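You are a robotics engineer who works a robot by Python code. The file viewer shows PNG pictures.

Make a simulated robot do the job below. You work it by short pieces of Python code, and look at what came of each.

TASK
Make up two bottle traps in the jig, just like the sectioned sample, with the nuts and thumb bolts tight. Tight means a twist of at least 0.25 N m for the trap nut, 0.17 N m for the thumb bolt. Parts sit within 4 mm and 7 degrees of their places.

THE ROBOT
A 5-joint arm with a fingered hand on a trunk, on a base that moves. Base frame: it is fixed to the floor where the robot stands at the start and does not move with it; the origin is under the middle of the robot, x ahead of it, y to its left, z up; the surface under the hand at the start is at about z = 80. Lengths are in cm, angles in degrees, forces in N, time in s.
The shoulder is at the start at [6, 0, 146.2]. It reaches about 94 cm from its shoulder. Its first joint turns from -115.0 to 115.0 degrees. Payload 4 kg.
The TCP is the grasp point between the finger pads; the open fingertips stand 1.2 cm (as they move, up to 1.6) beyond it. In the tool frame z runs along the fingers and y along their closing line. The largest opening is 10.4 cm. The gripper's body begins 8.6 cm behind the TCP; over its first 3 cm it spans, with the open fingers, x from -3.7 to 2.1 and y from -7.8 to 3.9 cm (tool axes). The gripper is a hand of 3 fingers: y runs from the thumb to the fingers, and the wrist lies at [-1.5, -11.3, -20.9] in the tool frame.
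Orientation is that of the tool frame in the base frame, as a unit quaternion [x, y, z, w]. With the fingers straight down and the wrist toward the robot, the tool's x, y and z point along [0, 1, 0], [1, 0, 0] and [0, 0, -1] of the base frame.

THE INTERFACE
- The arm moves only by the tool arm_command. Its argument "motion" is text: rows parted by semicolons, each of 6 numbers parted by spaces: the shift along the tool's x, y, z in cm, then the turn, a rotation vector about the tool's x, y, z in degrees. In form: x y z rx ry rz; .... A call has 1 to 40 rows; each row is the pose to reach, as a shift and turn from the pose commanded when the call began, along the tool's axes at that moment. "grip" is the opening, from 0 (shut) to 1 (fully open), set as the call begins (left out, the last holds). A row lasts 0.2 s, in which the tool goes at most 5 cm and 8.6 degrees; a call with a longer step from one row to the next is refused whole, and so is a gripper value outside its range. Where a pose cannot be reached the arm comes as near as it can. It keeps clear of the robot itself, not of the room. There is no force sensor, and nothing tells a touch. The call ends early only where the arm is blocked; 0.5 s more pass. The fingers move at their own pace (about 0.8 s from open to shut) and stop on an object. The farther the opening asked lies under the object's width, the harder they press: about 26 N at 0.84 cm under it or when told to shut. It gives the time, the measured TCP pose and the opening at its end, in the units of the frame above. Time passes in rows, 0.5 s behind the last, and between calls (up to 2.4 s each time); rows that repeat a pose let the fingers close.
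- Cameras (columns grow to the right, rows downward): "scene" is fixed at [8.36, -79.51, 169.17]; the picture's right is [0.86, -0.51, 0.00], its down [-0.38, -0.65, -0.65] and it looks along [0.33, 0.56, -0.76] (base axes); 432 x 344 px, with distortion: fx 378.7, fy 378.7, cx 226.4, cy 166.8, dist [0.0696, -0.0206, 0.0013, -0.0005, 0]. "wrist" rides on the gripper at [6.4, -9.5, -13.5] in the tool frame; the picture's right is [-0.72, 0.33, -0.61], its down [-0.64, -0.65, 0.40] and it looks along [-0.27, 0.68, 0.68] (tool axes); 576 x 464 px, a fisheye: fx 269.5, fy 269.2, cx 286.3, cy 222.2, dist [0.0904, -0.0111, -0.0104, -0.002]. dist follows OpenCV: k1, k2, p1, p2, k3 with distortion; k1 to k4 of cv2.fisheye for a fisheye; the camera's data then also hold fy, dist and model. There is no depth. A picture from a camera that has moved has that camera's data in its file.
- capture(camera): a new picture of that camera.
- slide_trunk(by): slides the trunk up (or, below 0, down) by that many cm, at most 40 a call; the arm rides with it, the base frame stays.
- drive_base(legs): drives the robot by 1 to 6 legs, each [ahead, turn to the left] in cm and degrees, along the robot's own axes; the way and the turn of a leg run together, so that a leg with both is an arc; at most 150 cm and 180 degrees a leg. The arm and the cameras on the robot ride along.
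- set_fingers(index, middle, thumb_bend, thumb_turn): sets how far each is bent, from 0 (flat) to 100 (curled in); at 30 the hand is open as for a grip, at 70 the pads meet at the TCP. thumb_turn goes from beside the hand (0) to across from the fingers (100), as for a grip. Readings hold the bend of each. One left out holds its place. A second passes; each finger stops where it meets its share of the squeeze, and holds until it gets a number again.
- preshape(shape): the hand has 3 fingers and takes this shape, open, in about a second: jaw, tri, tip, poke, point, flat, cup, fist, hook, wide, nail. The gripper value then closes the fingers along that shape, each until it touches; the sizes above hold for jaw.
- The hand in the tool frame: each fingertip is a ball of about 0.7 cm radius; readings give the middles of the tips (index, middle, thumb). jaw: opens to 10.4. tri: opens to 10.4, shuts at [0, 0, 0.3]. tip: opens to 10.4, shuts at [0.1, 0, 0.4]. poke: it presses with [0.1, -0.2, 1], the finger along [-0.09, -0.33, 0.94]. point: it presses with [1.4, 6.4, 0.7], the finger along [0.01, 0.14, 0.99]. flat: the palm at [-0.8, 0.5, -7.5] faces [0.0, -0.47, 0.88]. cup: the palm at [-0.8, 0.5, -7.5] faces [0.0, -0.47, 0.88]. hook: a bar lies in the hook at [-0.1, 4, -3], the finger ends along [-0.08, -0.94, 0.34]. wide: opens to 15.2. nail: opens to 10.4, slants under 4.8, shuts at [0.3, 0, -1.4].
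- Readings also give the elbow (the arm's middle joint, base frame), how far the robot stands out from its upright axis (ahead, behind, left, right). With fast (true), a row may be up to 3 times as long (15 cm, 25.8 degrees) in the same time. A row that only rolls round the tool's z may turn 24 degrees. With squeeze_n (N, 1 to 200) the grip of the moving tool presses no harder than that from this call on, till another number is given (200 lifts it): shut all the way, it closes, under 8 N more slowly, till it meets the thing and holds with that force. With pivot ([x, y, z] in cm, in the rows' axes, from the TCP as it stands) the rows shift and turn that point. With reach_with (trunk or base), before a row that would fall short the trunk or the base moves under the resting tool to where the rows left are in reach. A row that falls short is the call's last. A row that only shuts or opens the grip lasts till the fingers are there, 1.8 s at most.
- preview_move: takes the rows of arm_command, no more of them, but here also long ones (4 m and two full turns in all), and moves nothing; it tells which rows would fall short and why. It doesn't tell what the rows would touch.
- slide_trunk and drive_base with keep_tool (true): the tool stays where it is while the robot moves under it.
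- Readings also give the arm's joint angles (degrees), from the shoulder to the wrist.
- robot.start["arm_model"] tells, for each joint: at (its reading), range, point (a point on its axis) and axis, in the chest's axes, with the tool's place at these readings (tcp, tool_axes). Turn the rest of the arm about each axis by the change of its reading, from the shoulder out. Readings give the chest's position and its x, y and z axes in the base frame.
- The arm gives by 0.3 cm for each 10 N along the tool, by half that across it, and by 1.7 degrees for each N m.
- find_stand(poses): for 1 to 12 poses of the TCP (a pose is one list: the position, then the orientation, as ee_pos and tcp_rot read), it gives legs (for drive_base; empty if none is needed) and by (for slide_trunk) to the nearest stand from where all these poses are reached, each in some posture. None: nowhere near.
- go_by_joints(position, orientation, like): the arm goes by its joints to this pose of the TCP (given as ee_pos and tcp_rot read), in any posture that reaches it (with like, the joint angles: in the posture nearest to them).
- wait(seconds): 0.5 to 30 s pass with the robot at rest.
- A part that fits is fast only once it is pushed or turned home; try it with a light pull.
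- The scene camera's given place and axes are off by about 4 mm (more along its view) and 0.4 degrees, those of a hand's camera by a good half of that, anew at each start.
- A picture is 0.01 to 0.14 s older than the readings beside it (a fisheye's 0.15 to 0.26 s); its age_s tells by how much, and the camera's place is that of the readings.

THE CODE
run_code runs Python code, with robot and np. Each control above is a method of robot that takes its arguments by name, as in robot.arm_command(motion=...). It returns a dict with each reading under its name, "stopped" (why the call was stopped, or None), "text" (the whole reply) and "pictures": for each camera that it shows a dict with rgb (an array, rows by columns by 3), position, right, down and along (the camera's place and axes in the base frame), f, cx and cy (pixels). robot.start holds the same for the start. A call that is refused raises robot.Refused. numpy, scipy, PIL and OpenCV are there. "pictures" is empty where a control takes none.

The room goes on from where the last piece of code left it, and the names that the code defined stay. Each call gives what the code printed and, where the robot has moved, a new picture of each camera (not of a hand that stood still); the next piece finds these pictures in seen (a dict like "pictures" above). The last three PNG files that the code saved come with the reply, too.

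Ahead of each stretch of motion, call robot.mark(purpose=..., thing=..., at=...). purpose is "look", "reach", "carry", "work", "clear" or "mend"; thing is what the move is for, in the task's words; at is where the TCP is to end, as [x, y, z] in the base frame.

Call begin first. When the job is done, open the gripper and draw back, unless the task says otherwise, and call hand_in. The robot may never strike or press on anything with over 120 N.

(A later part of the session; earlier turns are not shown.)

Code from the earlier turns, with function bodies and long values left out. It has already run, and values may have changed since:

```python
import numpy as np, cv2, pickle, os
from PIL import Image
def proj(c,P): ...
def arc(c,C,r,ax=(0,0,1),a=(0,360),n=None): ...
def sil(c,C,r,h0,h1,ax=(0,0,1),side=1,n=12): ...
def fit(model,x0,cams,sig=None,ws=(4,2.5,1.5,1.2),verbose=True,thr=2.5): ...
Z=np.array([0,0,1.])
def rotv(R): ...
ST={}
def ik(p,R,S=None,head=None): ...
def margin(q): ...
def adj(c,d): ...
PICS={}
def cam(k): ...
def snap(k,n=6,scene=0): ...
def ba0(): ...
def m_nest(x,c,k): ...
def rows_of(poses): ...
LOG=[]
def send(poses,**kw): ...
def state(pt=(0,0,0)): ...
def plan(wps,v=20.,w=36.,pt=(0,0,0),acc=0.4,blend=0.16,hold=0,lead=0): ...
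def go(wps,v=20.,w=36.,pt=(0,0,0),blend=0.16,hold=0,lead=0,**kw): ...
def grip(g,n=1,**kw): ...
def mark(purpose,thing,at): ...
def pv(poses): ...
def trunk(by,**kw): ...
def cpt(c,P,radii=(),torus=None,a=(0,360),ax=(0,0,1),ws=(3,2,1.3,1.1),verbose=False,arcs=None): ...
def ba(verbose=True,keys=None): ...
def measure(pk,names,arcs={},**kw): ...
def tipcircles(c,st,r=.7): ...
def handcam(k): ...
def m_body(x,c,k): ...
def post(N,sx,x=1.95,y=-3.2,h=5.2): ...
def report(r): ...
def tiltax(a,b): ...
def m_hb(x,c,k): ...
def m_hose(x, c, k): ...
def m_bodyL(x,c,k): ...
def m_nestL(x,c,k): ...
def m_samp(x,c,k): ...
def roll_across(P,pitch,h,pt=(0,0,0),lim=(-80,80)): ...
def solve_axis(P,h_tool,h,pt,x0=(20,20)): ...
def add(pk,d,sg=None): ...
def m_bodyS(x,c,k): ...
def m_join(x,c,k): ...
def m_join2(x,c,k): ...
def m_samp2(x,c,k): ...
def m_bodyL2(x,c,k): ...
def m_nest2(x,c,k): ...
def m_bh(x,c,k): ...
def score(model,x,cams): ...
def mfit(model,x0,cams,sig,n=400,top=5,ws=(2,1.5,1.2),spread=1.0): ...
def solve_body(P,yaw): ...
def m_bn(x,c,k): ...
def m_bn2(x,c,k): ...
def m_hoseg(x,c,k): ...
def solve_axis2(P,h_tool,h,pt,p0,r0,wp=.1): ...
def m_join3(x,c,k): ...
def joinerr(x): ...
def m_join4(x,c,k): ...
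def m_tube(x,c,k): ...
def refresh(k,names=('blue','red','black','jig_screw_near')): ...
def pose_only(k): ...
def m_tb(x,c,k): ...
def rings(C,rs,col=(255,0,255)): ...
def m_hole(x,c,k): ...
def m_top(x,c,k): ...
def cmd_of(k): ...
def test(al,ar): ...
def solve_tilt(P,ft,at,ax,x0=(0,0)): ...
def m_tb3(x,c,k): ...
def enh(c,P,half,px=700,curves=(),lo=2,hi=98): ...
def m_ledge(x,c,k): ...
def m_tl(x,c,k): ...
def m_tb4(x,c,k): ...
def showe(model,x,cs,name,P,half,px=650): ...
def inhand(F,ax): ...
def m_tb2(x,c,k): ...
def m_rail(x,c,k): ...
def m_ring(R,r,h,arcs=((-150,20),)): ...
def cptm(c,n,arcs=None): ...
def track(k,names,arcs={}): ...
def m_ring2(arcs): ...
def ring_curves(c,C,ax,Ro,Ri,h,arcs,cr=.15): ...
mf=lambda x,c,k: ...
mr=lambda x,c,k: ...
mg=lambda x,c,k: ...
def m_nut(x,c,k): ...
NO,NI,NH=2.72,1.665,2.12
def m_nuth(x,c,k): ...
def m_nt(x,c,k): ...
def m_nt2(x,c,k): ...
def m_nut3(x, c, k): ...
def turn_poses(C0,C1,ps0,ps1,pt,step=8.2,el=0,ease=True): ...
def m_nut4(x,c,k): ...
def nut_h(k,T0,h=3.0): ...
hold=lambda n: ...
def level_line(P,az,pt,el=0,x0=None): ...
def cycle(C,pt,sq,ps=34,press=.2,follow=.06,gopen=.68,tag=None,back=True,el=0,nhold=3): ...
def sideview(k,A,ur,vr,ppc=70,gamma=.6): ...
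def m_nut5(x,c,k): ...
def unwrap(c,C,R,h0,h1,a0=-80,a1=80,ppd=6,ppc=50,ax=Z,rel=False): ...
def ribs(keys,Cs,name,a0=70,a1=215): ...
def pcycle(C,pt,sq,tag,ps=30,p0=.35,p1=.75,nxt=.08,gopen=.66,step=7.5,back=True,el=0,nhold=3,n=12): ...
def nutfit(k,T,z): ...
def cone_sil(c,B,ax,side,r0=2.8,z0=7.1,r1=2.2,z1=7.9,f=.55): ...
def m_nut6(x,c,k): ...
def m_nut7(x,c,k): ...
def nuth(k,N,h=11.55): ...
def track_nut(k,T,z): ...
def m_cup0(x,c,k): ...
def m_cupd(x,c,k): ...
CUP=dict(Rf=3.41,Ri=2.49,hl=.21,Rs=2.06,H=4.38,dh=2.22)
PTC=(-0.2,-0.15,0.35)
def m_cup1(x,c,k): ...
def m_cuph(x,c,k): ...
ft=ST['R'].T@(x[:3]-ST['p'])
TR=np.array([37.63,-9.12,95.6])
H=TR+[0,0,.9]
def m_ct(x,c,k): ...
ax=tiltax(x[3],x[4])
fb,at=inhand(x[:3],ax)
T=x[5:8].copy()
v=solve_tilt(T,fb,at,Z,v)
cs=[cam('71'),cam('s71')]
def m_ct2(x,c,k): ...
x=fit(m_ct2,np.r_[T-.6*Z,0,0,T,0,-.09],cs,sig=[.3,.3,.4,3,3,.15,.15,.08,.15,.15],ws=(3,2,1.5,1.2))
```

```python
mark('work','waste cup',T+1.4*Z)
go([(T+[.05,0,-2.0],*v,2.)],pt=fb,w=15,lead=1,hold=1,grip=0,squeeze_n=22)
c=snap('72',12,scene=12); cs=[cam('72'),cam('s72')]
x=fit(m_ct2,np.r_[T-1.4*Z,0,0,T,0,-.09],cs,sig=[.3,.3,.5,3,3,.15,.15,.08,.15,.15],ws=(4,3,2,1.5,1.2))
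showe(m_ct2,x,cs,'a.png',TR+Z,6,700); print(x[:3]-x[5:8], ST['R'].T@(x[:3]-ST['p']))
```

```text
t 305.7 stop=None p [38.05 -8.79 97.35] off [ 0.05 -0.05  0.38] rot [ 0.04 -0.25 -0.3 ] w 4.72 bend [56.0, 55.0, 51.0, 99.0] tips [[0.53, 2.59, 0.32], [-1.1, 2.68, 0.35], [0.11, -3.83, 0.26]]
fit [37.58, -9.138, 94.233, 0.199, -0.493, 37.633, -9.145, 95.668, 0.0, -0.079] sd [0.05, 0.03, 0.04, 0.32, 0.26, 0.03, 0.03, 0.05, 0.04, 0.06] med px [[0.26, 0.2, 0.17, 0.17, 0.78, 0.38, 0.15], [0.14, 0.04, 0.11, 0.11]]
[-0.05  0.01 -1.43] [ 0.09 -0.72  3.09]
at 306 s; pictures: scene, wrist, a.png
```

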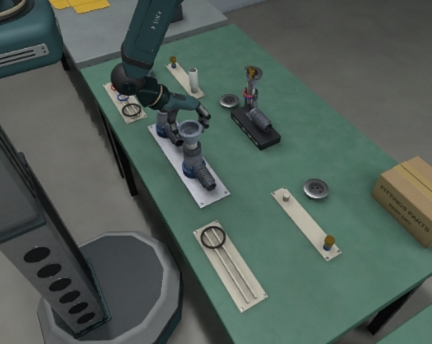

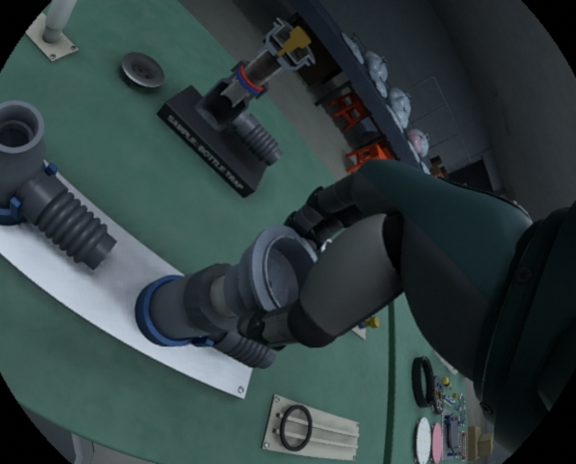

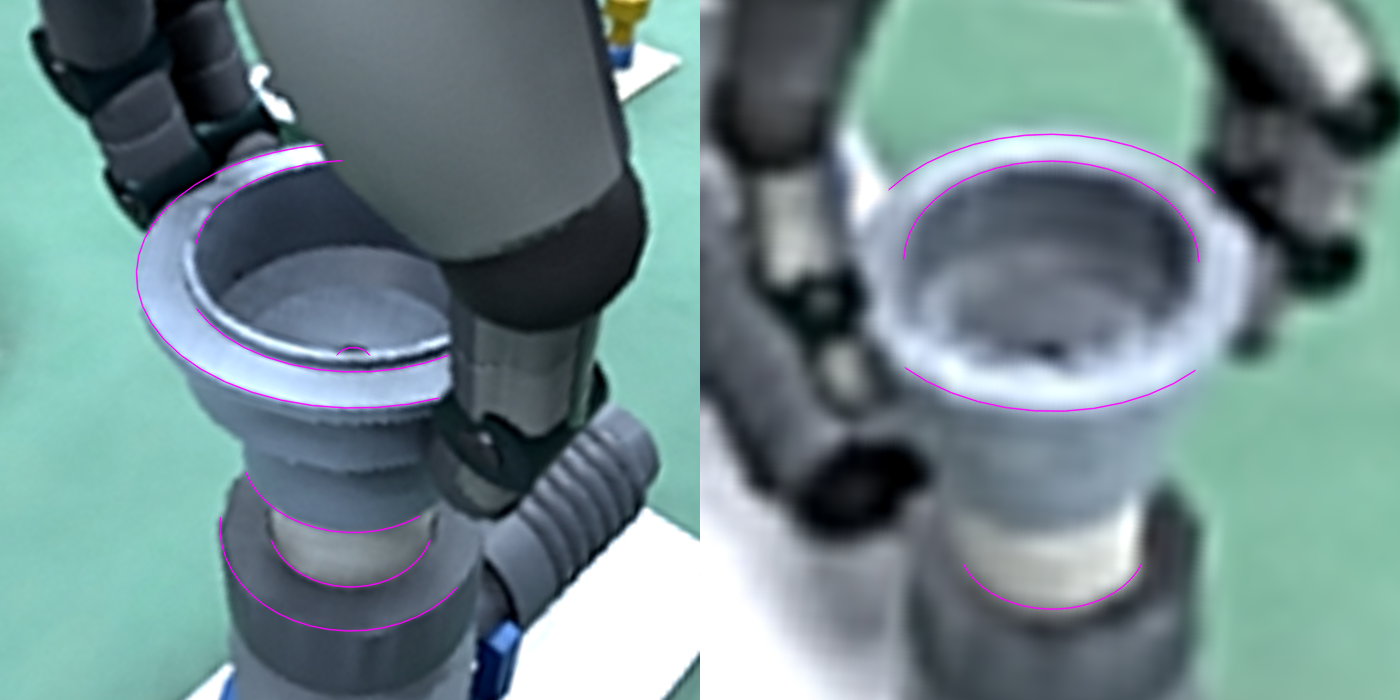

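```python
go([(T+[.05,0,-2.45],*v,2.)],pt=fb,w=15,grip=0,squeeze_n=26)
c=snap('73',12,scene=12); cs=[cam('73'),cam('s73')]
x=fit(m_ct2,np.r_[T-1.45*Z,0,0,T,0,-.09],cs,sig=[.3,.3,.5,3,3,.15,.15,.08,.15,.15],ws=(4,3,2,1.5,1.2))
showe(m_ct2,x,cs,'a.png',TR+Z,6,700); print(x[:3]-x[5:8], ST['R'].T@(x[:3]-ST['p']))
def m_cs(x,c,k):
    T=np.array(x[:3]); F=T+x[3]*Z; D=CUP
    return [arc(c,F,D['Rf'],a=(125,235)),arc(c,F,D['Rf'],a=(-45,45)),arc(c,F+D['hl']*Z,D['Ri'],a=(90,270)),arc(c,T-3.64*Z,NI,a=(-70,70))]
for k in ('s71','s72','s73'): fit(m_cs,[37.63,-9.22,95.65,3.6 if k=='s71' else 2.9],[cam(k)],sig=[.2,.2,.001,.3],ws=(2,1.5,1.2))
```

```text
t 306.9 stop=None p [38.03 -8.72 97.09] off [0.04 0.02 0.57] rot [-0.08 -0.65 -0.28] w 4.63 bend [56.0, 55.0, 52.0, 100.0] tips [[0.61, 2.67, 0.39], [-1.19, 2.76, 0.31], [0.04, -3.69, 0.32]]
fit [37.75, -9.067, 94.346, 0.039, -0.388, 37.791, -9.097, 95.734, -0.164, -0.207] sd [0.05, 0.03, 0.04, 0.32, 0.25, 0.03, 0.03, 0.05, 0.05, 0.07] med px [[0.25, 0.28, 0.41, 0.17, 0.52, 0.31, 0.2], [0.13, 0.05, 0.17, 0.13]]
[-0.04  0.03 -1.39] [ 0.06 -0.51  2.73]
fit [37.523, -9.123, 95.65, 3.693] sd [0.06, 0.08, 0.0, 0.08] med px [[0.21, 0.25, 0.14, 0.3]]
fit [37.619, -9.196, 95.65, 2.9] sd [0.05, 0.06, 0.0, 0.07] med px [[0.19, 0.04, 0.09, 0.1]]
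fit [37.627, -9.178, 95.65, 2.913] sd [0.05, 0.06, 0.0, 0.07] med px [[0.19, 0.06, 0.08, 0.12]]
at 307 s; pictures: scene, wrist, a.png
```

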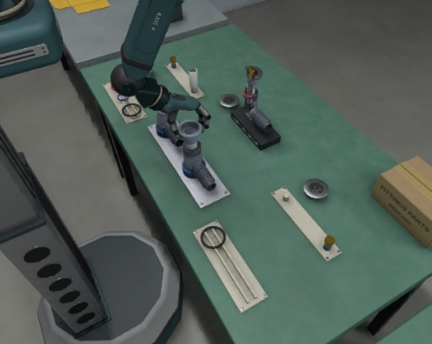

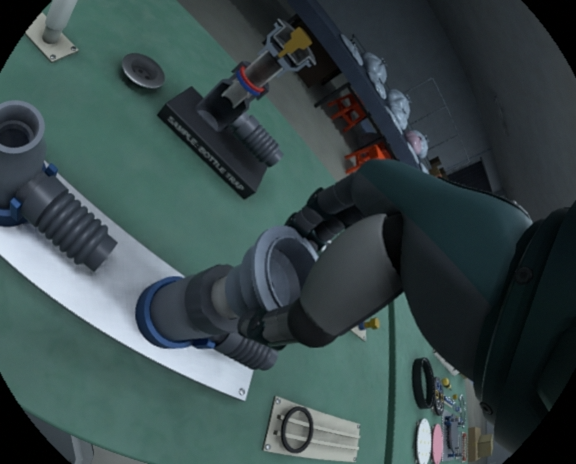

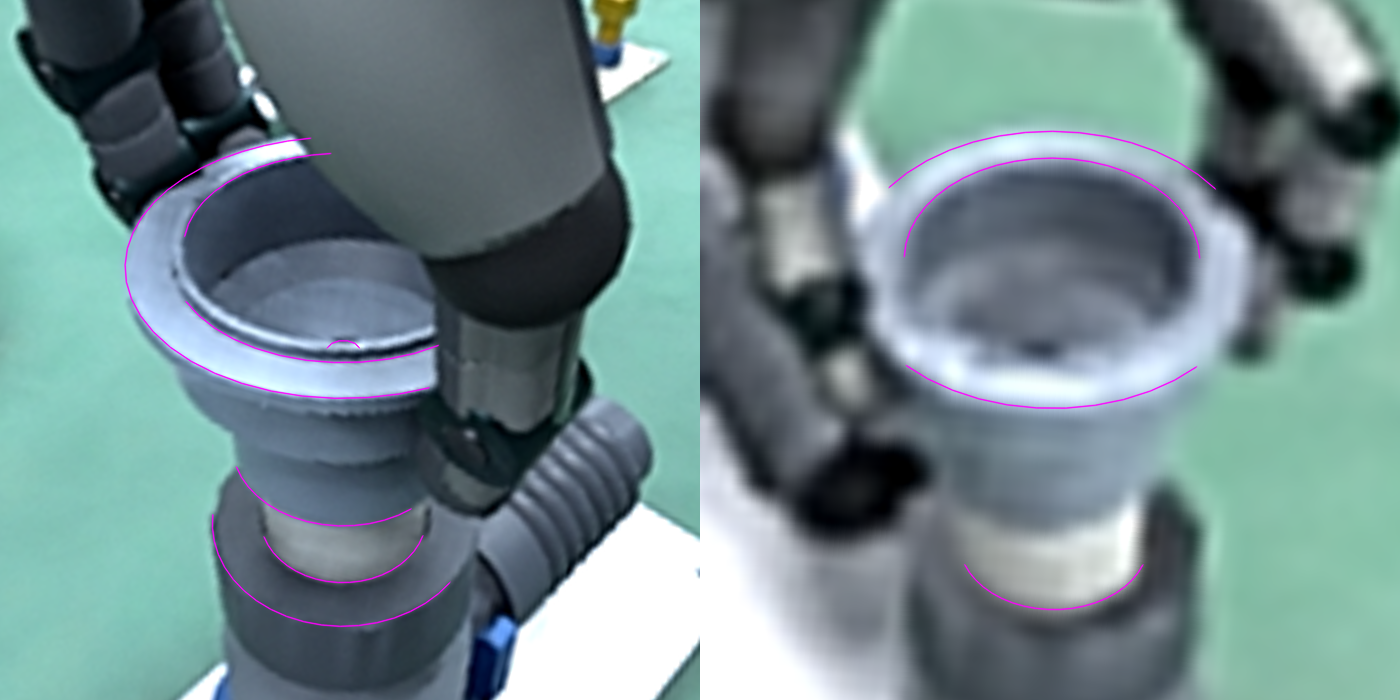

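```python
go([(T+[.05,0,-1.5],*v,2.)],pt=fb,w=15,grip=0,squeeze_n=4)
c=snap('74',8,scene=12)
fit(m_cs,[37.63,-9.22,95.65,3.0],[cam('s74')],sig=[.2,.2,.001,.3],ws=(2,1.5,1.2))
cs=[cam('74'),cam('s74')]
x=fit(m_ct2,np.r_[T-1.4*Z,0,0,T,0,-.09],cs,sig=[.3,.3,.5,3,3,.15,.15,.08,.15,.15],ws=(4,3,2,1.5,1.2)); print(x[:3]-x[5:8], ST['R'].T@(x[:3]-ST['p']))
```

```text
t 308.3 stop=None p [38.02 -8.79 97.51] off [ 0.03 -0.05  0.04] rot [-0.05 -0.16 -0.33] w 4.89 bend [55.0, 54.0, 49.0, 99.0] tips [[0.57, 2.69, 0.35], [-1.07, 2.78, 0.39], [0.11, -3.95, 0.34]]
fit [37.588, -9.172, 95.65, 3.152] sd [0.05, 0.06, 0.0, 0.07] med px [[0.24, 0.08, 0.05, 0.14]]
fit [37.691, -9.198, 94.483, -2.112, 1.636, 37.603, -9.158, 95.692, 0.001, -0.102] sd [0.06, 0.03, 0.05, 0.35, 0.27, 0.03, 0.03, 0.06, 0.05, 0.07] med px [[0.16, 0.27, 0.75, 0.24, 0.55, 0.36, 0.08], [0.29, 0.28, 0.06, 0.18]]
[ 0.09 -0.04 -1.21] [ 0.04 -0.56  3.02]
at 308 s; pictures: scene, wrist
```

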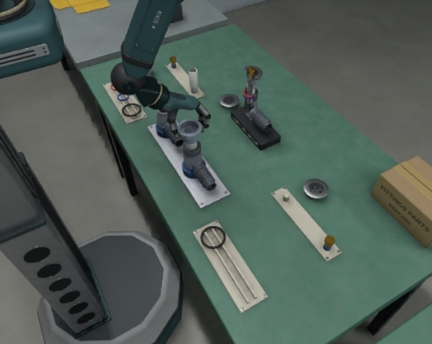

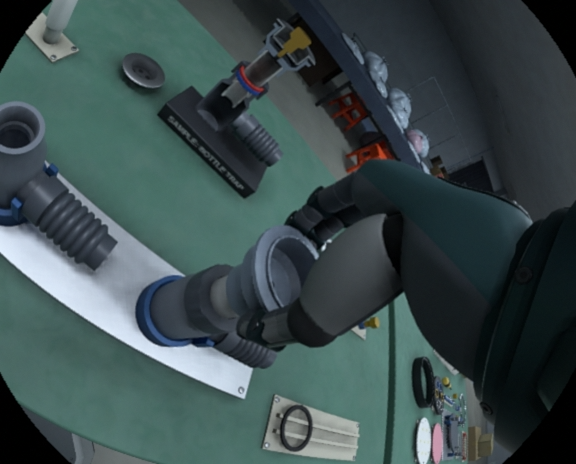

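```python
Image.fromarray(np.vstack([np.hstack([enh(cam(k),TR-.5*Z,4.5,620)[1] for k in ('73','74')]),np.hstack([enh(cam(k),TR-.5*Z,4.5,620)[1] for k in ('s73','s74')])])).save('a.png')
for cmd,st in LOG[:45]:
    print('%.1f'%st['t'],np.round(cmd['p'],2),'off',np.round(st['p']-cmd['p'],2),'w',st['gripper_width'])
SA=np.array([64,.85,99.])
ds=sorted((round(np.linalg.norm(cam(k)['position']-SA),1),k) for k in PICS if k[0]!='s' and 20<proj(cam(k),SA)[0][0]<556 and 20<proj(cam(k),SA)[0][1]<444); print(ds[:10])
```

```text
2.4 [ 45.9 -31.3  95.5] off [ 0.15 -0.03  0.08] w 8.2
4.3 [ 45.79 -31.2   86.56] off [ 0.01 -0.04  0.13] w 8.2
6.0 [ 45.79 -31.2   86.56] off [ 0.01 -0.02  0.12] w 4.89
8.8 [37.71 -8.88 91.2 ] off [ 0.08 -0.12 -0.06] w 4.71
10.7 [37.73 -8.78 87.55] off [-0.04  0.04 -0.01] w 4.72
15.0 [ 54.45 -16.57  86.48] off [-0.17 -0.15 -0.06] w 6.94
16.3 [ 53.87 -16.68  82.16] off [ 0.07 -0.11  0.01] w 5.79
18.0 [ 53.87 -16.68  82.16] off [ 0.08 -0.11  0.03] w 3.39
20.5 [ 37.44 -18.45  85.37] off [-0.06  0.02 -0.08] w 3.28
22.6 [ 37.74 -15.85  85.58] off [ 0.05 -0.2   0.11] w 3.1
24.5 [ 37.73 -16.55  85.58] off [-0.09  0.2  -0.07] w 3.59
25.2 [ 37.77 -16.14  85.53] off [ 0.09 -0.1  -0.01] w 3.5
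30.6 [41.61 25.3  95.2 ] off [0.12 0.02 0.  ] w 8.51
32.5 [41.83 25.81 86.13] off [ 0.04  0.05 -0.06] w 8.51
34.2 [41.83 25.81 86.13] off [ 0.05  0.05 -0.06] w 5.44
36.6 [37.47 11.44 90.15] off [-0.05  0.05  0.08] w 4.83
37.7 [37.51 10.95 89.98] off [-0.16  0.09  0.12] w 4.84
39.7 [37.53 11.06 87.04] off [0.04 0.16 0.09] w 4.82
44.6 [50.02  1.18 86.89] off [-0.    0.03 -0.05] w 7.64
46.2 [50.16  1.25 82.29] off [-0.01  0.05  0.  ] w 5.61
47.9 [50.16  1.25 82.29] off [-0.01  0.06 -0.02] w 3.4
50.3 [50.11  1.34 82.16] off [ 0.14 -0.05  0.18] w 3.4
52.6 [37.41  1.72 85.9 ] off [-0.19  0.04  0.15] w 3.34
54.1 [37.46  3.47 86.2 ] off [ 0.07 -0.05  0.03] w 3.38
55.9 [37.51  4.92 85.68] off [ 0.15 -0.42  0.15] w 3.24
57.7 [37.38  4.12 85.73] off [0.18 0.16 0.  ] w 3.46
58.6 [37.3   4.47 85.73] off [ 0.25 -0.1   0.02] w 3.48
63.9 [ 55.79 -31.96  88.07] off [-0.01  0.07 -0.07] w 5.73
65.6 [ 55.79 -31.96  88.07] off [ 0.    0.07 -0.05] w 2.44
68.9 [37.77 -8.93 99.17] off [-0.09  0.03  0.06] w 2.22
71.2 [37.87 -9.15 93.62] off [ 0.04 -0.11  0.61] w 2.1
73.5 [37.83 -9.03 93.82] off [-0.06 -0.03  0.34] w 2.06
76.2 [37.97 -8.81 93.62] off [-0.05 -0.04  0.42] w 2.24
78.0 [37.88 -8.73 94.67] off [ 0.02  0.1  -0.02] w 2.05
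79.1 [37.94 -8.75 94.44] off [-0.02  0.04 -0.06] w 2.05
80.6 [37.94 -8.75 93.44] off [ 0.14 -0.08  0.06] w 2.1
82.0 [37.94 -8.75 92.19] off [-0.05  0.06  0.12] w 2.1
85.4 [38.01 -8.98 94.27] off [-0.03  0.03  0.03] w 4.74
87.1 [38.01 -8.98 94.27] off [-0.03  0.02  0.02] w 2.35
88.1 [38.01 -8.98 93.57] off [-0.05  0.01  0.52] w 2.32
91.2 [ 36.5 -15.  100. ] off [0.08 0.07 0.03] w 5.55
95.0 [ 31.25 -41.09  83.78] off [-0.    0.02 -0.13] w 6.4
96.1 [ 31.27 -41.13  81.55] off [-0.05  0.09  0.09] w 5.76
96.8 [ 31.27 -41.13  81.55] off [-0.05  0.11  0.11] w 4.58
97.9 [ 31.27 -41.13  81.55] off [-0.03  0.14  0.14] w 3.56
[(np.float64(23.7), '16'), (np.float64(32.5), '65e'), (np.float64(32.5), '66e'), (np.float64(32.7), '50e'), (np.float64(32.7), '54e'), (np.float64(32.7), '55e'), (np.float64(32.7), '57e'), (np.float64(32.7), '59e'), (np.float64(32.7), '61e'), (np.float64(32.7), '62e')]
at 308 s; pictures: a.png
```

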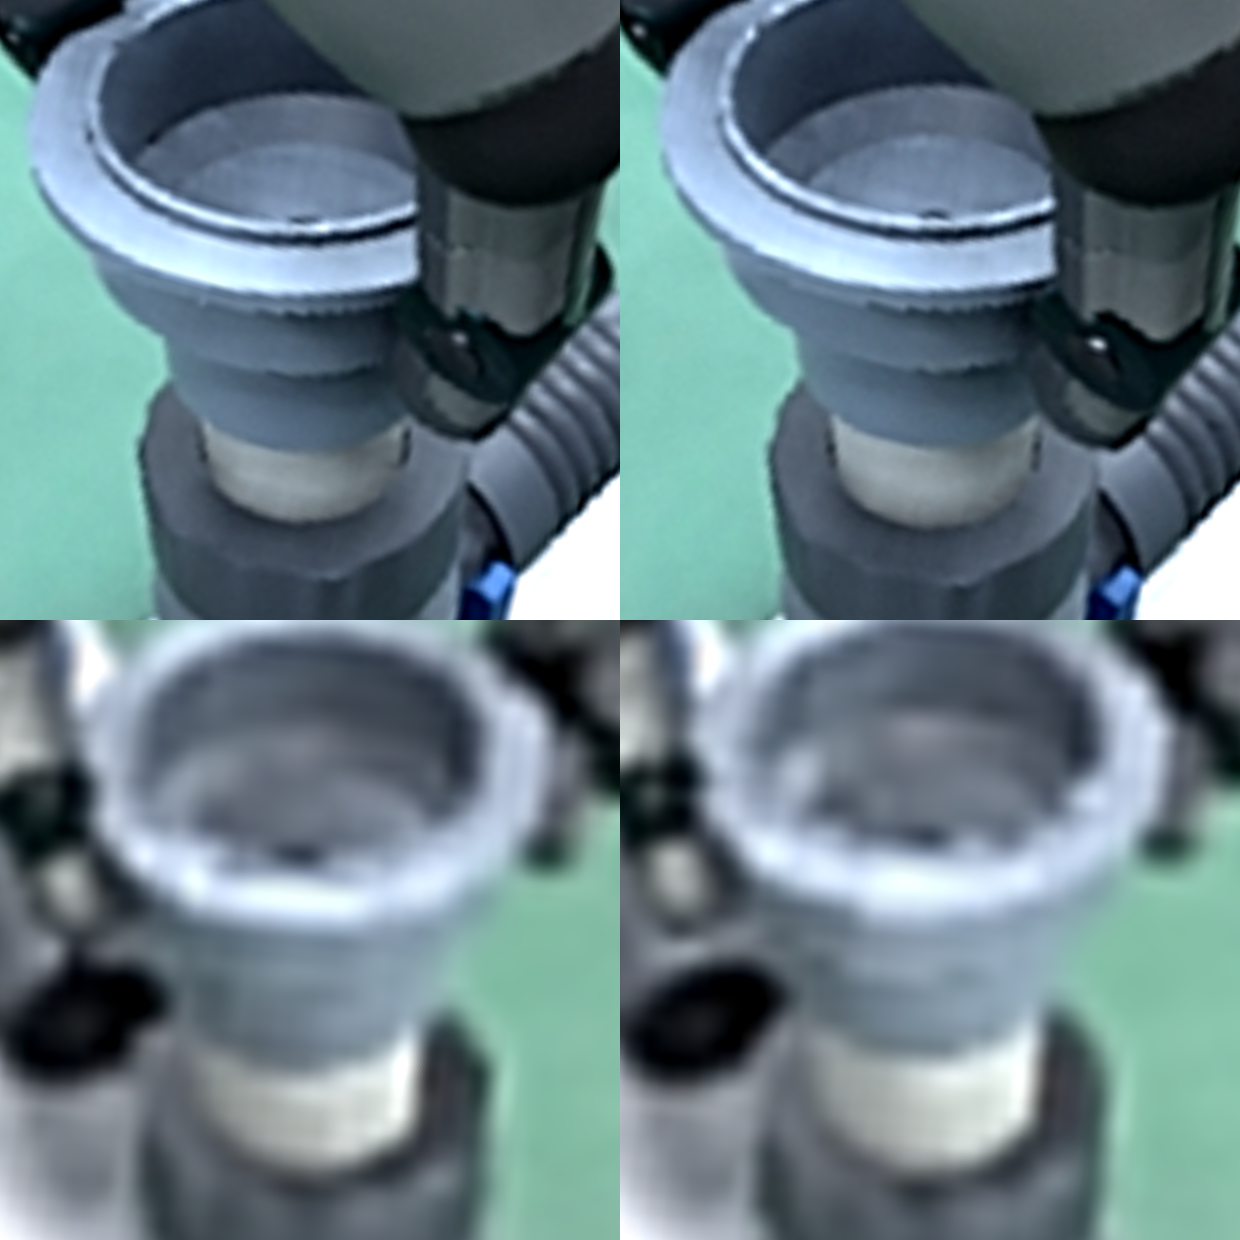

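```python
c=cam('16'); print(c['position'])
Image.fromarray(np.hstack([enh(c,[64,.85,97.5],5.5,800)[1],enh(c,[64,.85,91],5.5,800)[1]])).save('a.png')
ks=['65e','66e','50e','54e','55e','57e','59e','61e','62e','63e','64e']
acc=[]
for k in ks:
    d=dict(cam(k)); acc.append(enh(d,[64,.85,97.5],5.5,800)[1].astype(np.float32))
ref=cv2.cvtColor(acc[0],cv2.COLOR_RGB2GRAY); out=[]
for a in acc:
    w=np.eye(2,3,dtype=np.float32)
    try:
        cc,w=cv2.findTransformECC(ref,cv2.cvtColor(a,cv2.COLOR_RGB2GRAY),w,cv2.MOTION_EUCLIDEAN,(3,100,1e-5),None,5)
        out.append(cv2.warpAffine(a,w,(800,800),flags=cv2.INTER_LINEAR+cv2.WARP_INVERSE_MAP))
    except Exception as e: print(e)
m=np.mean(out,0); m=m+1.2*(m-cv2.GaussianBlur(m,(0,0),6))
Image.fromarray(np.clip(m,0,255).astype(np.uint8)).save('b.png')
```

```text
[41.48  7.55 96.06]
at 308 s; pictures: a.png, b.png
```

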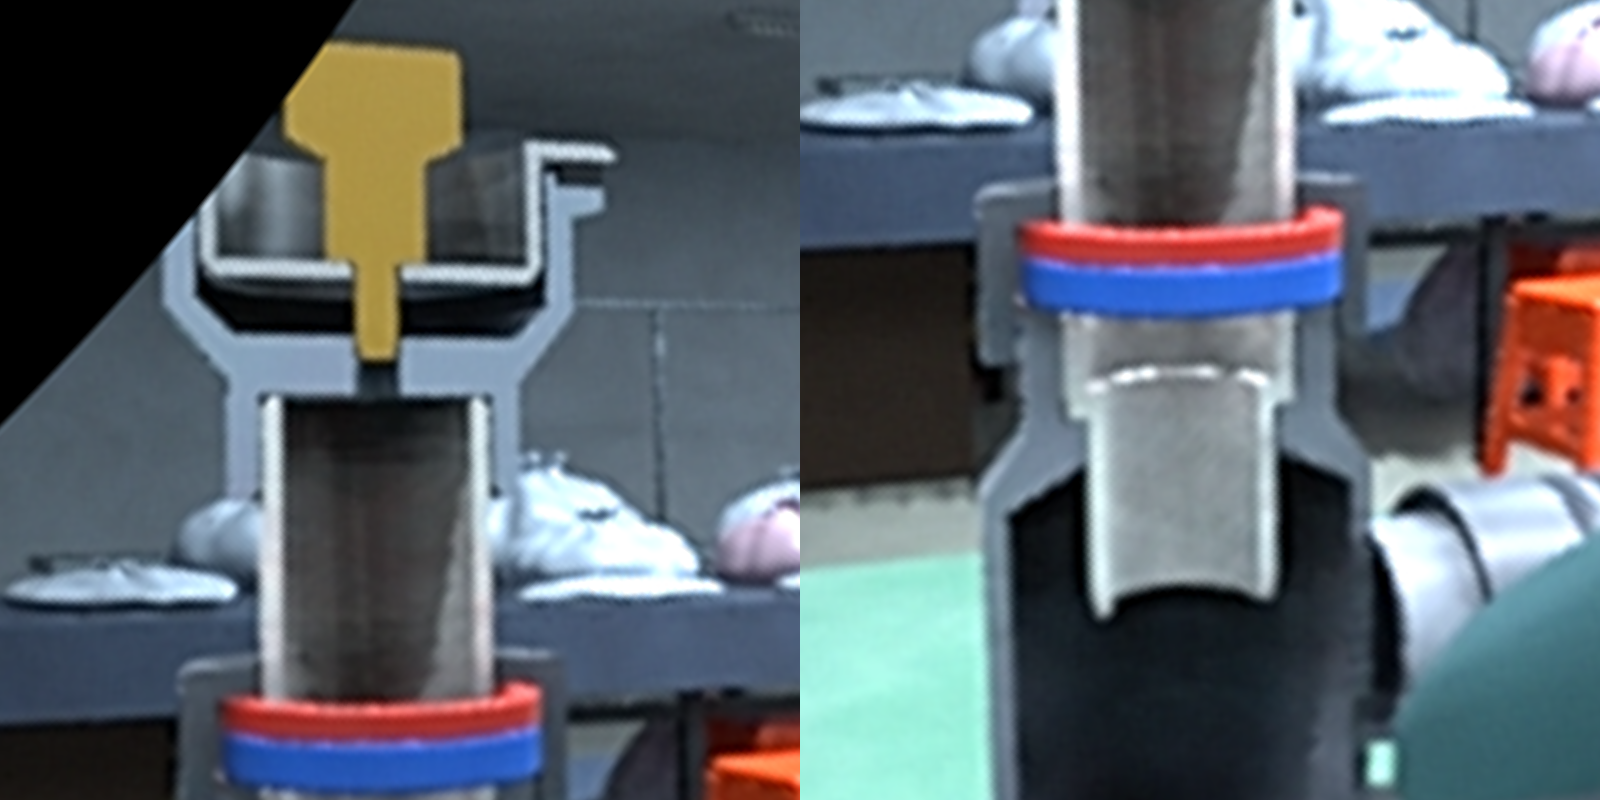

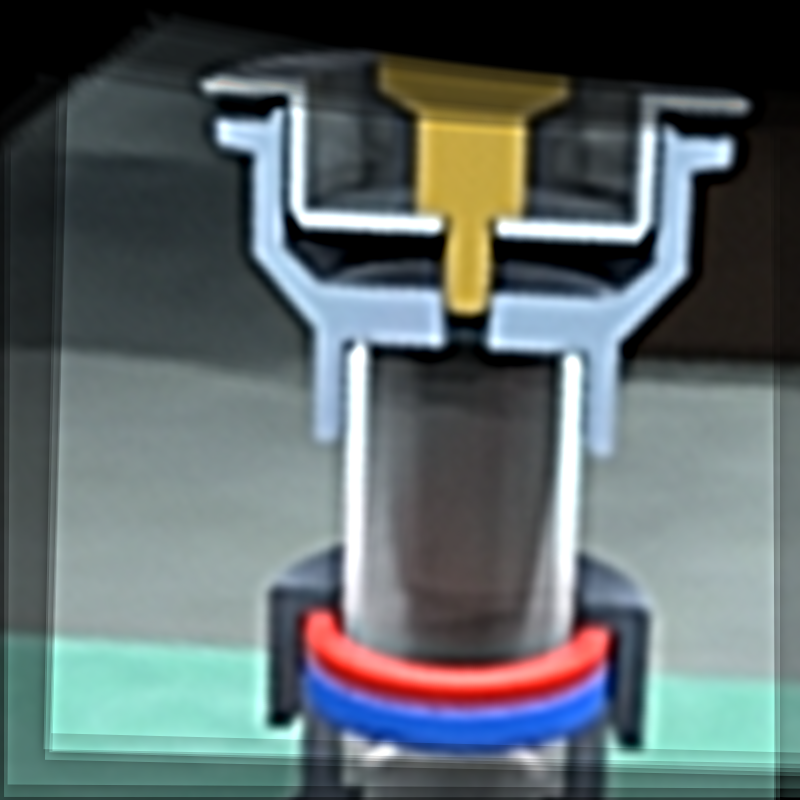

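```python
mark('mend','waste cup',T+3.6*Z)
go([(T+[.05,0,.3],*v,3.)],pt=fb,w=15,grip=0,squeeze_n=10)
c=snap('75',12,scene=12); cs=[cam('75'),cam('s75')]
x=fit(m_ct,np.r_[T+.55*Z,0,0,T,0,-.09],cs,sig=[.3,.3,.4,4,4,.15,.15,.08,.15,.15],ws=(4,3,2,1.5,1.2))
showe(m_ct,x,cs,'a.png',TR+Z,6,700); print(x[:3]-x[5:8], ST['R'].T@(x[:3]-ST['p']))
showe(None,x,cs,'b.png',TR,4,700)
```

```text
t 310.2 stop=None p [38.06 -8.67 99.29] off [0.06 0.07 0.02] rot [-0.04 -0.18 -0.19] w 4.72 bend [55.0, 54.0, 49.0, 99.0] tips [[0.61, 2.52, 0.41], [-0.99, 2.67, 0.37], [0.08, -3.81, 0.33]]
fit [37.646, -9.143, 96.253, 0.219, -0.152, 37.635, -9.163, 95.704, -0.139, -0.12] sd [0.04, 0.03, 0.04, 0.3, 0.24, 0.03, 0.03, 0.05, 0.04, 0.06] med px [[0.2, 0.16, 0.26, 0.17, 0.7, 0.2, 0.32, 0.43, 0.52], [0.11, 0.09, 0.08, 0.19, 0.19, 0.18]]
[0.01 0.02 0.55] [-0.03 -0.64  3.04]
at 310 s; pictures: scene, wrist, a.png, b.png
```

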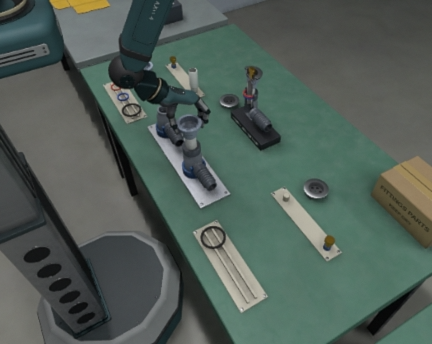

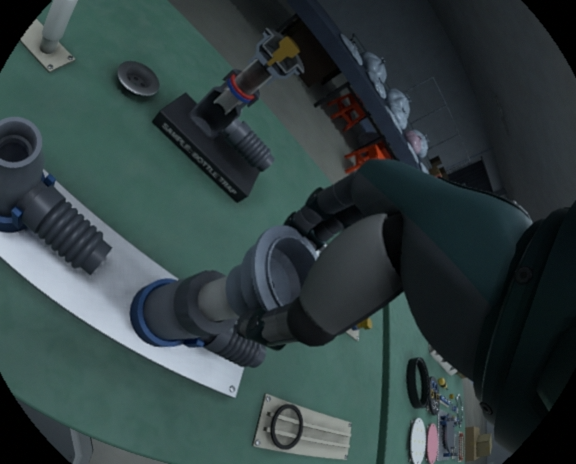

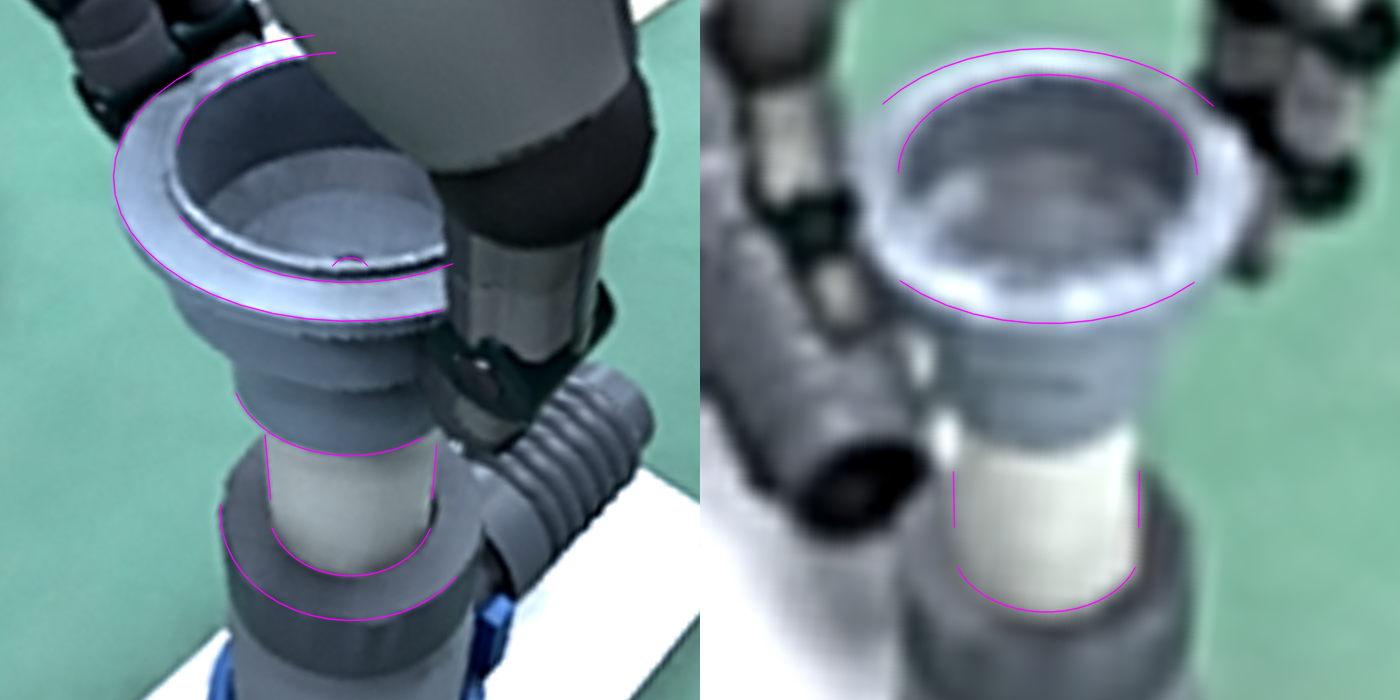

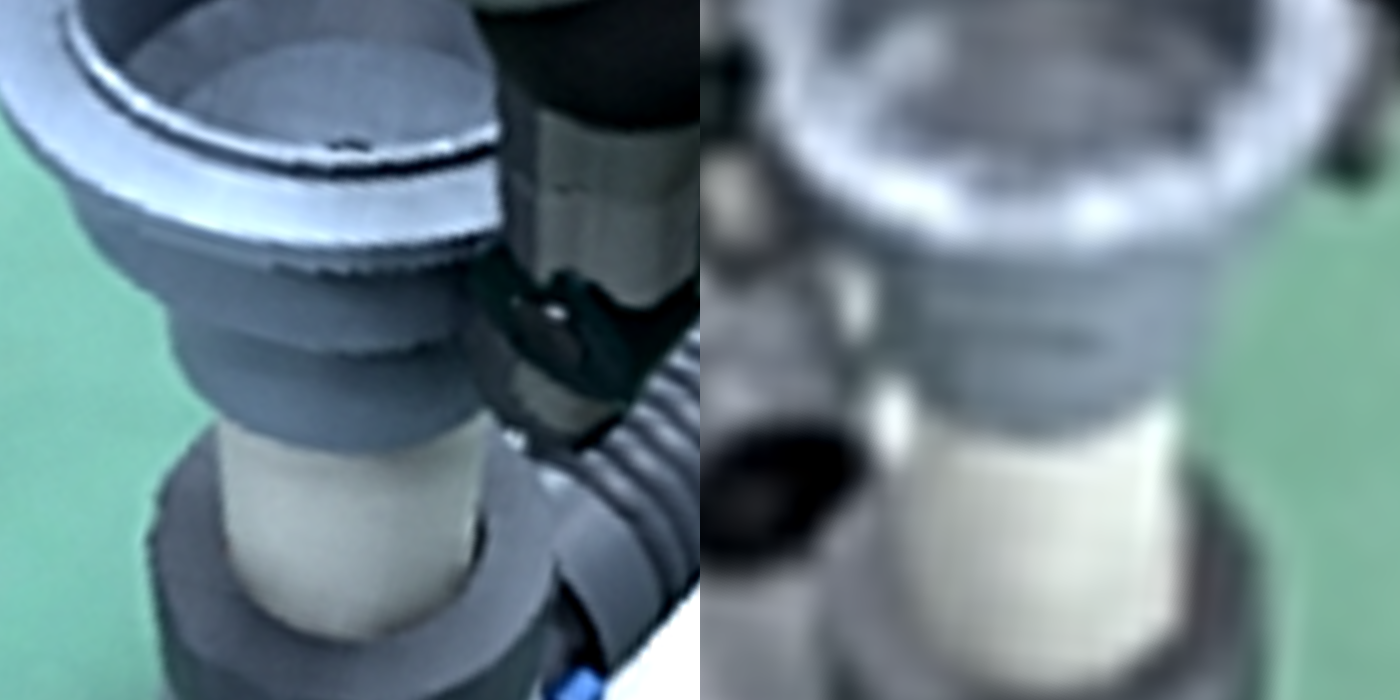

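```python
go([(T+[.05,0,.95],*v,3.)],pt=fb,w=15)
c=snap('76',12,scene=12); cs=[cam('76'),cam('s76')]
x=fit(m_ct,np.r_[T+1.2*Z,0,0,T,0,-.09],cs,sig=[.3,.3,.4,4,4,.15,.15,.08,.15,.15],ws=(4,3,2,1.5,1.2))
print(x[:3]-x[5:8], ST['R'].T@(x[:3]-ST['p']))
showe(None,x,cs,'b.png',TR,4,700)
```

```text
t 311.4 stop=None p [38.14 -8.73 99.89] off [ 0.14  0.01 -0.03] rot [-0.05 -0.16 -0.01] w 4.72 bend [55.0, 55.0, 49.0, 99.0] tips [[0.61, 2.52, 0.41], [-0.99, 2.67, 0.37], [0.08, -3.81, 0.33]]
fit [37.51, -9.051, 96.837, 0.528, -0.242, 37.509, -9.115, 95.663, 0.018, -0.1] sd [0.04, 0.03, 0.04, 0.3, 0.23, 0.03, 0.03, 0.06, 0.04, 0.06] med px [[0.19, 0.1, 0.33, 0.15, 0.72, 0.52, 0.14, 0.29, 0.57], [0.17, 0.09, 0.09, 0.45, 0.12, 0.23]]
[0.   0.06 1.17] [ 0.1  -0.87  3.01]
at 311 s; pictures: scene, wrist, b.png
```

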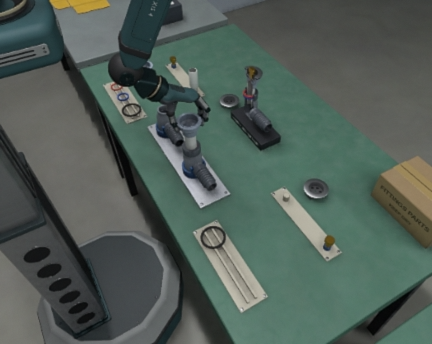

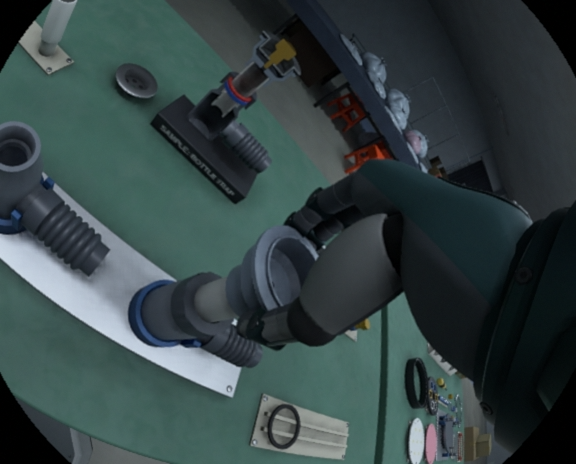

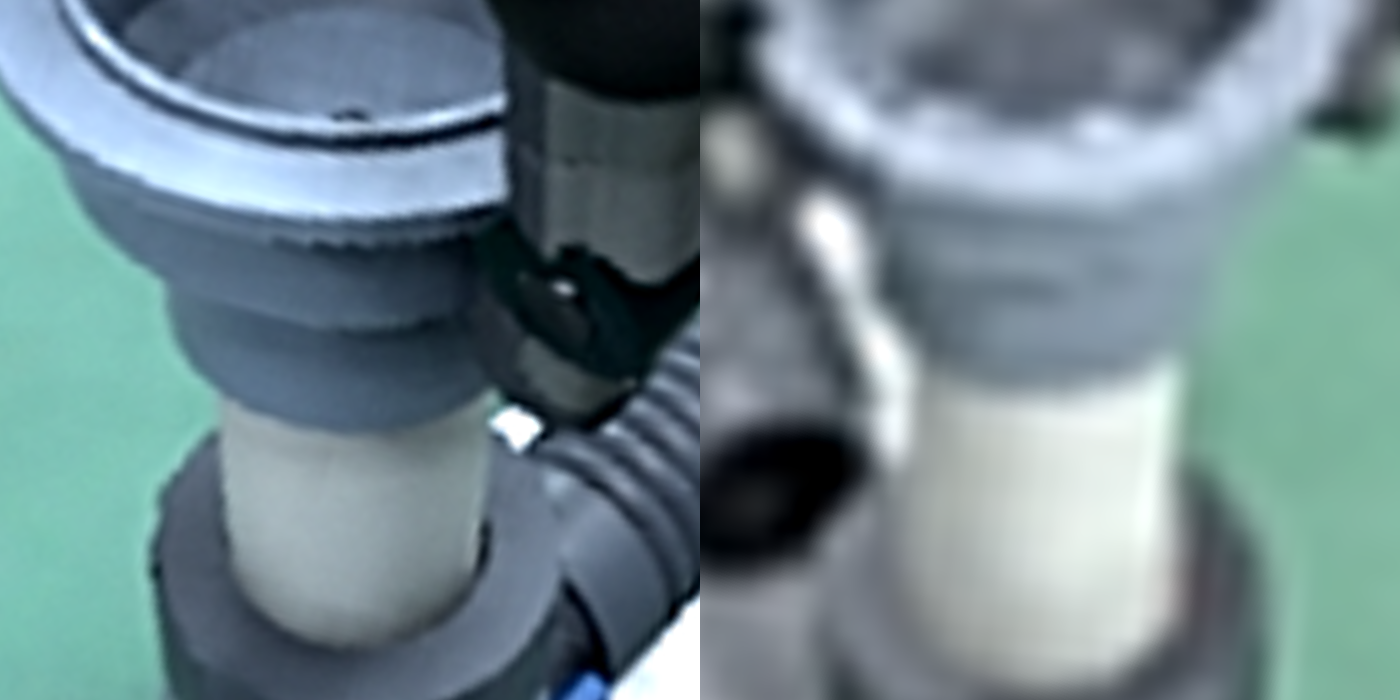

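```python
for cmd,st in LOG:
    if 55<st['t']<59 or 22<st['t']<26: print(st['t'],st['p']-cmd['p'],rotv(st['R']@cmd['R'].T))
mark('mend','dip tube with waste cup',T+1.4*Z)
go([(T+[.05,0,-.1],*v,2.5)],pt=fb,w=15)
c=snap('77',8,scene=8); cs=[cam('77'),cam('s77')]
x=fit(m_ct,np.r_[T+.15*Z,0,0,T,0,-.09],cs,sig=[.3,.3,.4,4,4,.15,.15,.08,.15,.15],ws=(4,3,2,1.5,1.2))
print(x[:3]-x[5:8], ST['R'].T@(x[:3]-ST['p']))
```

```text
22.6 [ 0.05 -0.2   0.11] [-0.01 -0.    0.1 ]
24.5 [-0.09  0.2  -0.07] [ 0.03  0.03 -0.02]
25.2 [ 0.09 -0.1  -0.01] [ 0.14  0.03 -0.24]
55.9 [ 0.15 -0.42  0.15] [ 0.35 -0.14 -0.47]
57.7 [0.18 0.16 0.  ] [-0.18  0.08 -0.11]
58.6 [ 0.25 -0.1   0.02] [-0.01 -0.16 -0.06]
t 312.9 stop=None p [38.   -8.74 98.74] off [ 0.   -0.   -0.13] rot [-0.06 -0.32 -0.  ] w 4.73 bend [55.0, 55.0, 49.0, 99.0] tips [[0.61, 2.52, 0.41], [-0.99, 2.67, 0.37], [0.08, -3.81, 0.33]]
fit [37.618, -9.033, 95.878, 0.491, -0.596, 37.608, -9.008, 95.668, -0.15, -0.252] sd [0.04, 0.03, 0.04, 0.29, 0.22, 0.02, 0.03, 0.05, 0.04, 0.06] med px [[0.13, 0.12, 0.3, 0.15, 0.5, 0.22, 0.17, 0.36, 0.36], [0.25, 0.11, 0.18, 0.13, 0.22, 0.04]]
[ 0.01 -0.02  0.21] [ 0.12 -0.62  2.83]
at 313 s; pictures: scene, wrist
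```

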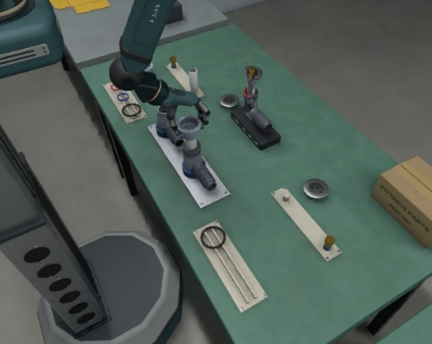

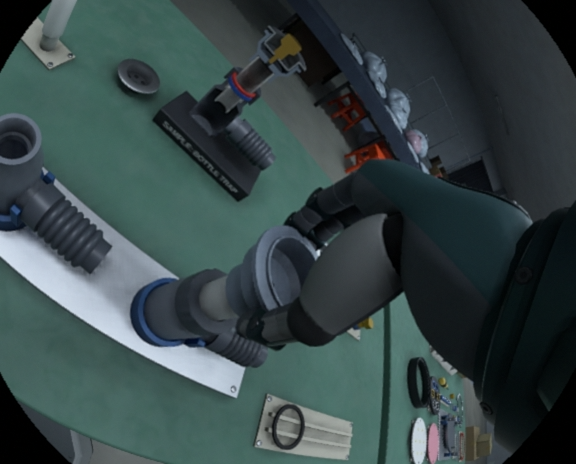

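```python
go([(T+[.05,0,-1.5],*v,2.5),(T+[.05,0,-2.95],*v,2.)],pt=fb,w=15,grip=0,squeeze_n=26,hold=1)
c=snap('78',8,scene=12); cs=[cam('78'),cam('s78')]
fit(m_cs,[37.63,-9.22,95.65,3.0],[cam('s78')],sig=[.2,.2,.001,.3],ws=(2,1.5,1.2))
x=fit(m_ct2,np.r_[T-1.4*Z,0,0,T,0,-.09],cs,sig=[.3,.3,.5,3,3,.15,.15,.08,.15,.15],ws=(4,3,2,1.5,1.2)); print(x[:3]-x[5:8], ST['R'].T@(x[:3]-ST['p']))
showe(m_ct2,x,cs,'a.png',TR+Z,6,700)
```

```text
t 315.6 stop=None p [37.96 -8.73 95.85] off [-0.04  0.01 -0.17] rot [-0.07 -0.48  0.01] w 2.59 bend [70.0, 61.0, 56.0, 100.0] tips [[0.61, 1.02, 0.18], [-1.08, 1.9, 0.37], [0.18, -2.18, 0.18]]
fit [37.488, -9.246, 95.65, 3.185] sd [0.07, 0.13, 0.0, 0.13] med px [[0.49, 0.19, 0.29, 0.92]]
fit [37.833, -9.288, 94.081, -1.027, 1.626, 37.712, -9.085, 95.546, -0.062, -0.43] sd [0.06, 0.04, 0.04, 0.63, 0.5, 0.04, 0.04, 0.06, 0.05, 0.08] med px [[0.41, 0.43, 0.82, 0.49, 0.07, 0.84, 0.31], [0.21, 1.35, 0.15, 0.47]]
[ 0.12 -0.2  -1.47] [-0.28 -0.24  1.82]
at 316 s; pictures: scene, wrist, a.png
```

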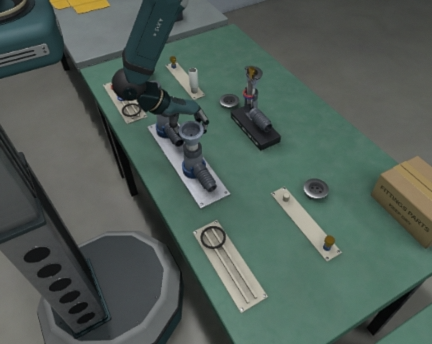

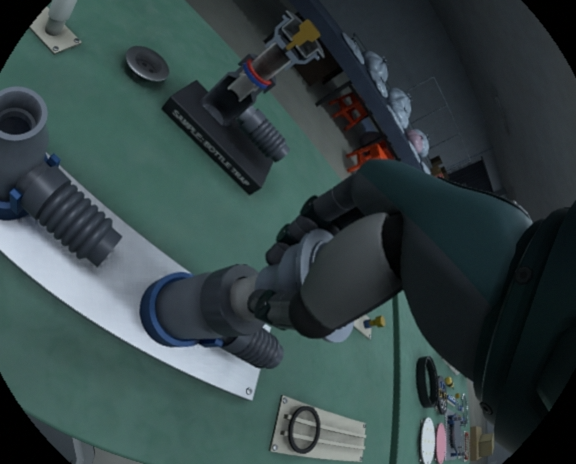

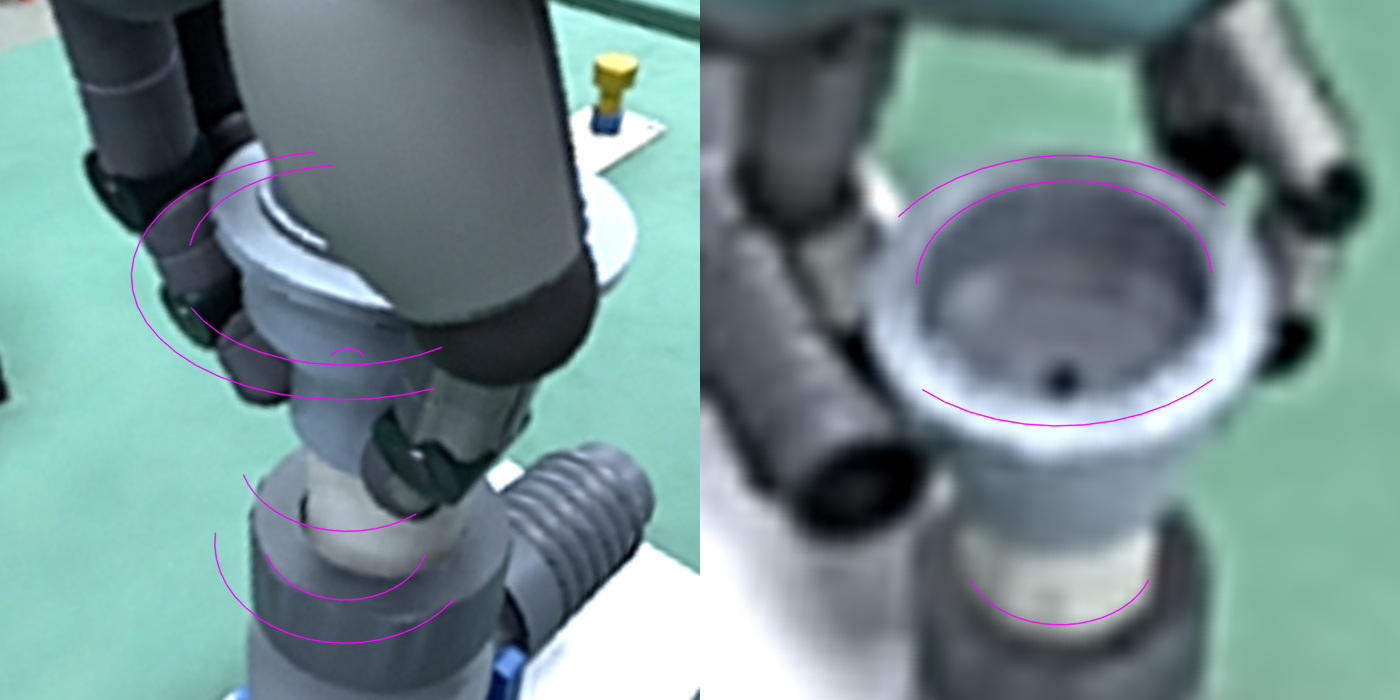

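```python
mark('clear','waste cup',[37.65,-9.1,100.2])
s=state(PTC); print(s)
grip(.84,n=1)
go([((s[0],s[1],97.5),*v),((37.65,-9.1,100.0),0,0)],pt=PTC,v=8,w=30)
c=snap('79',10,scene=12); cs=[cam('79'),cam('s79')]
x=fit(m_ct2,np.r_[T-1.45*Z,0,0,T,0,-.09],cs,sig=[.3,.3,.5,3,3,.2,.2,.08,.15,.15],ws=(4,3,2,1.5,1.2)); print(x[:3]-x[5:8])
fit(m_cs,[37.63,-9.22,95.65,3.0],[cam('s79')],sig=[.2,.2,.001,.3],ws=(2,1.5,1.2))
showe(m_ct2,x,cs,'a.png',TR-2*Z,9,700)
```

```text
[ 37.85  -8.98  95.7   -5.88 -13.46]
t 316.9 stop=None p [37.97 -8.71 95.89] off [-0.03  0.03 -0.13] rot [0.04 0.09 0.13] w 8.62 bend [37.0, 36.0, 37.0, 98.0] tips [[0.61, 4.95, 0.45], [-1.12, 5.06, 0.4], [0.03, -5.21, 0.3]]
t 318.9 stop=None p [ 37.91  -8.87 100.34] off [ 0.05  0.09 -0.01] rot [ 0.07 -0.09  0.13] w 8.62 bend [37.0, 36.0, 37.0, 98.0] tips [[0.61, 4.95, 0.45], [-1.12, 5.06, 0.4], [0.03, -5.21, 0.3]]
fit [37.623, -9.099, 94.296, -0.178, -0.146, 37.644, -9.098, 95.697, -0.03, -0.153] sd [0.04, 0.03, 0.05, 0.36, 0.26, 0.03, 0.02, 0.06, 0.04, 0.07] med px [[0.12, 0.16, 0.14, 0.12, 0.15, 0.41, 0.33], [0.08, 0.03, 0.16, 0.11]]
[-0.02 -0.   -1.4 ]
fit [37.626, -9.17, 95.65, 2.91] sd [0.05, 0.06, 0.0, 0.07] med px [[0.12, 0.04, 0.11, 0.12]]
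at 319 s; pictures: scene, wrist, a.png
```

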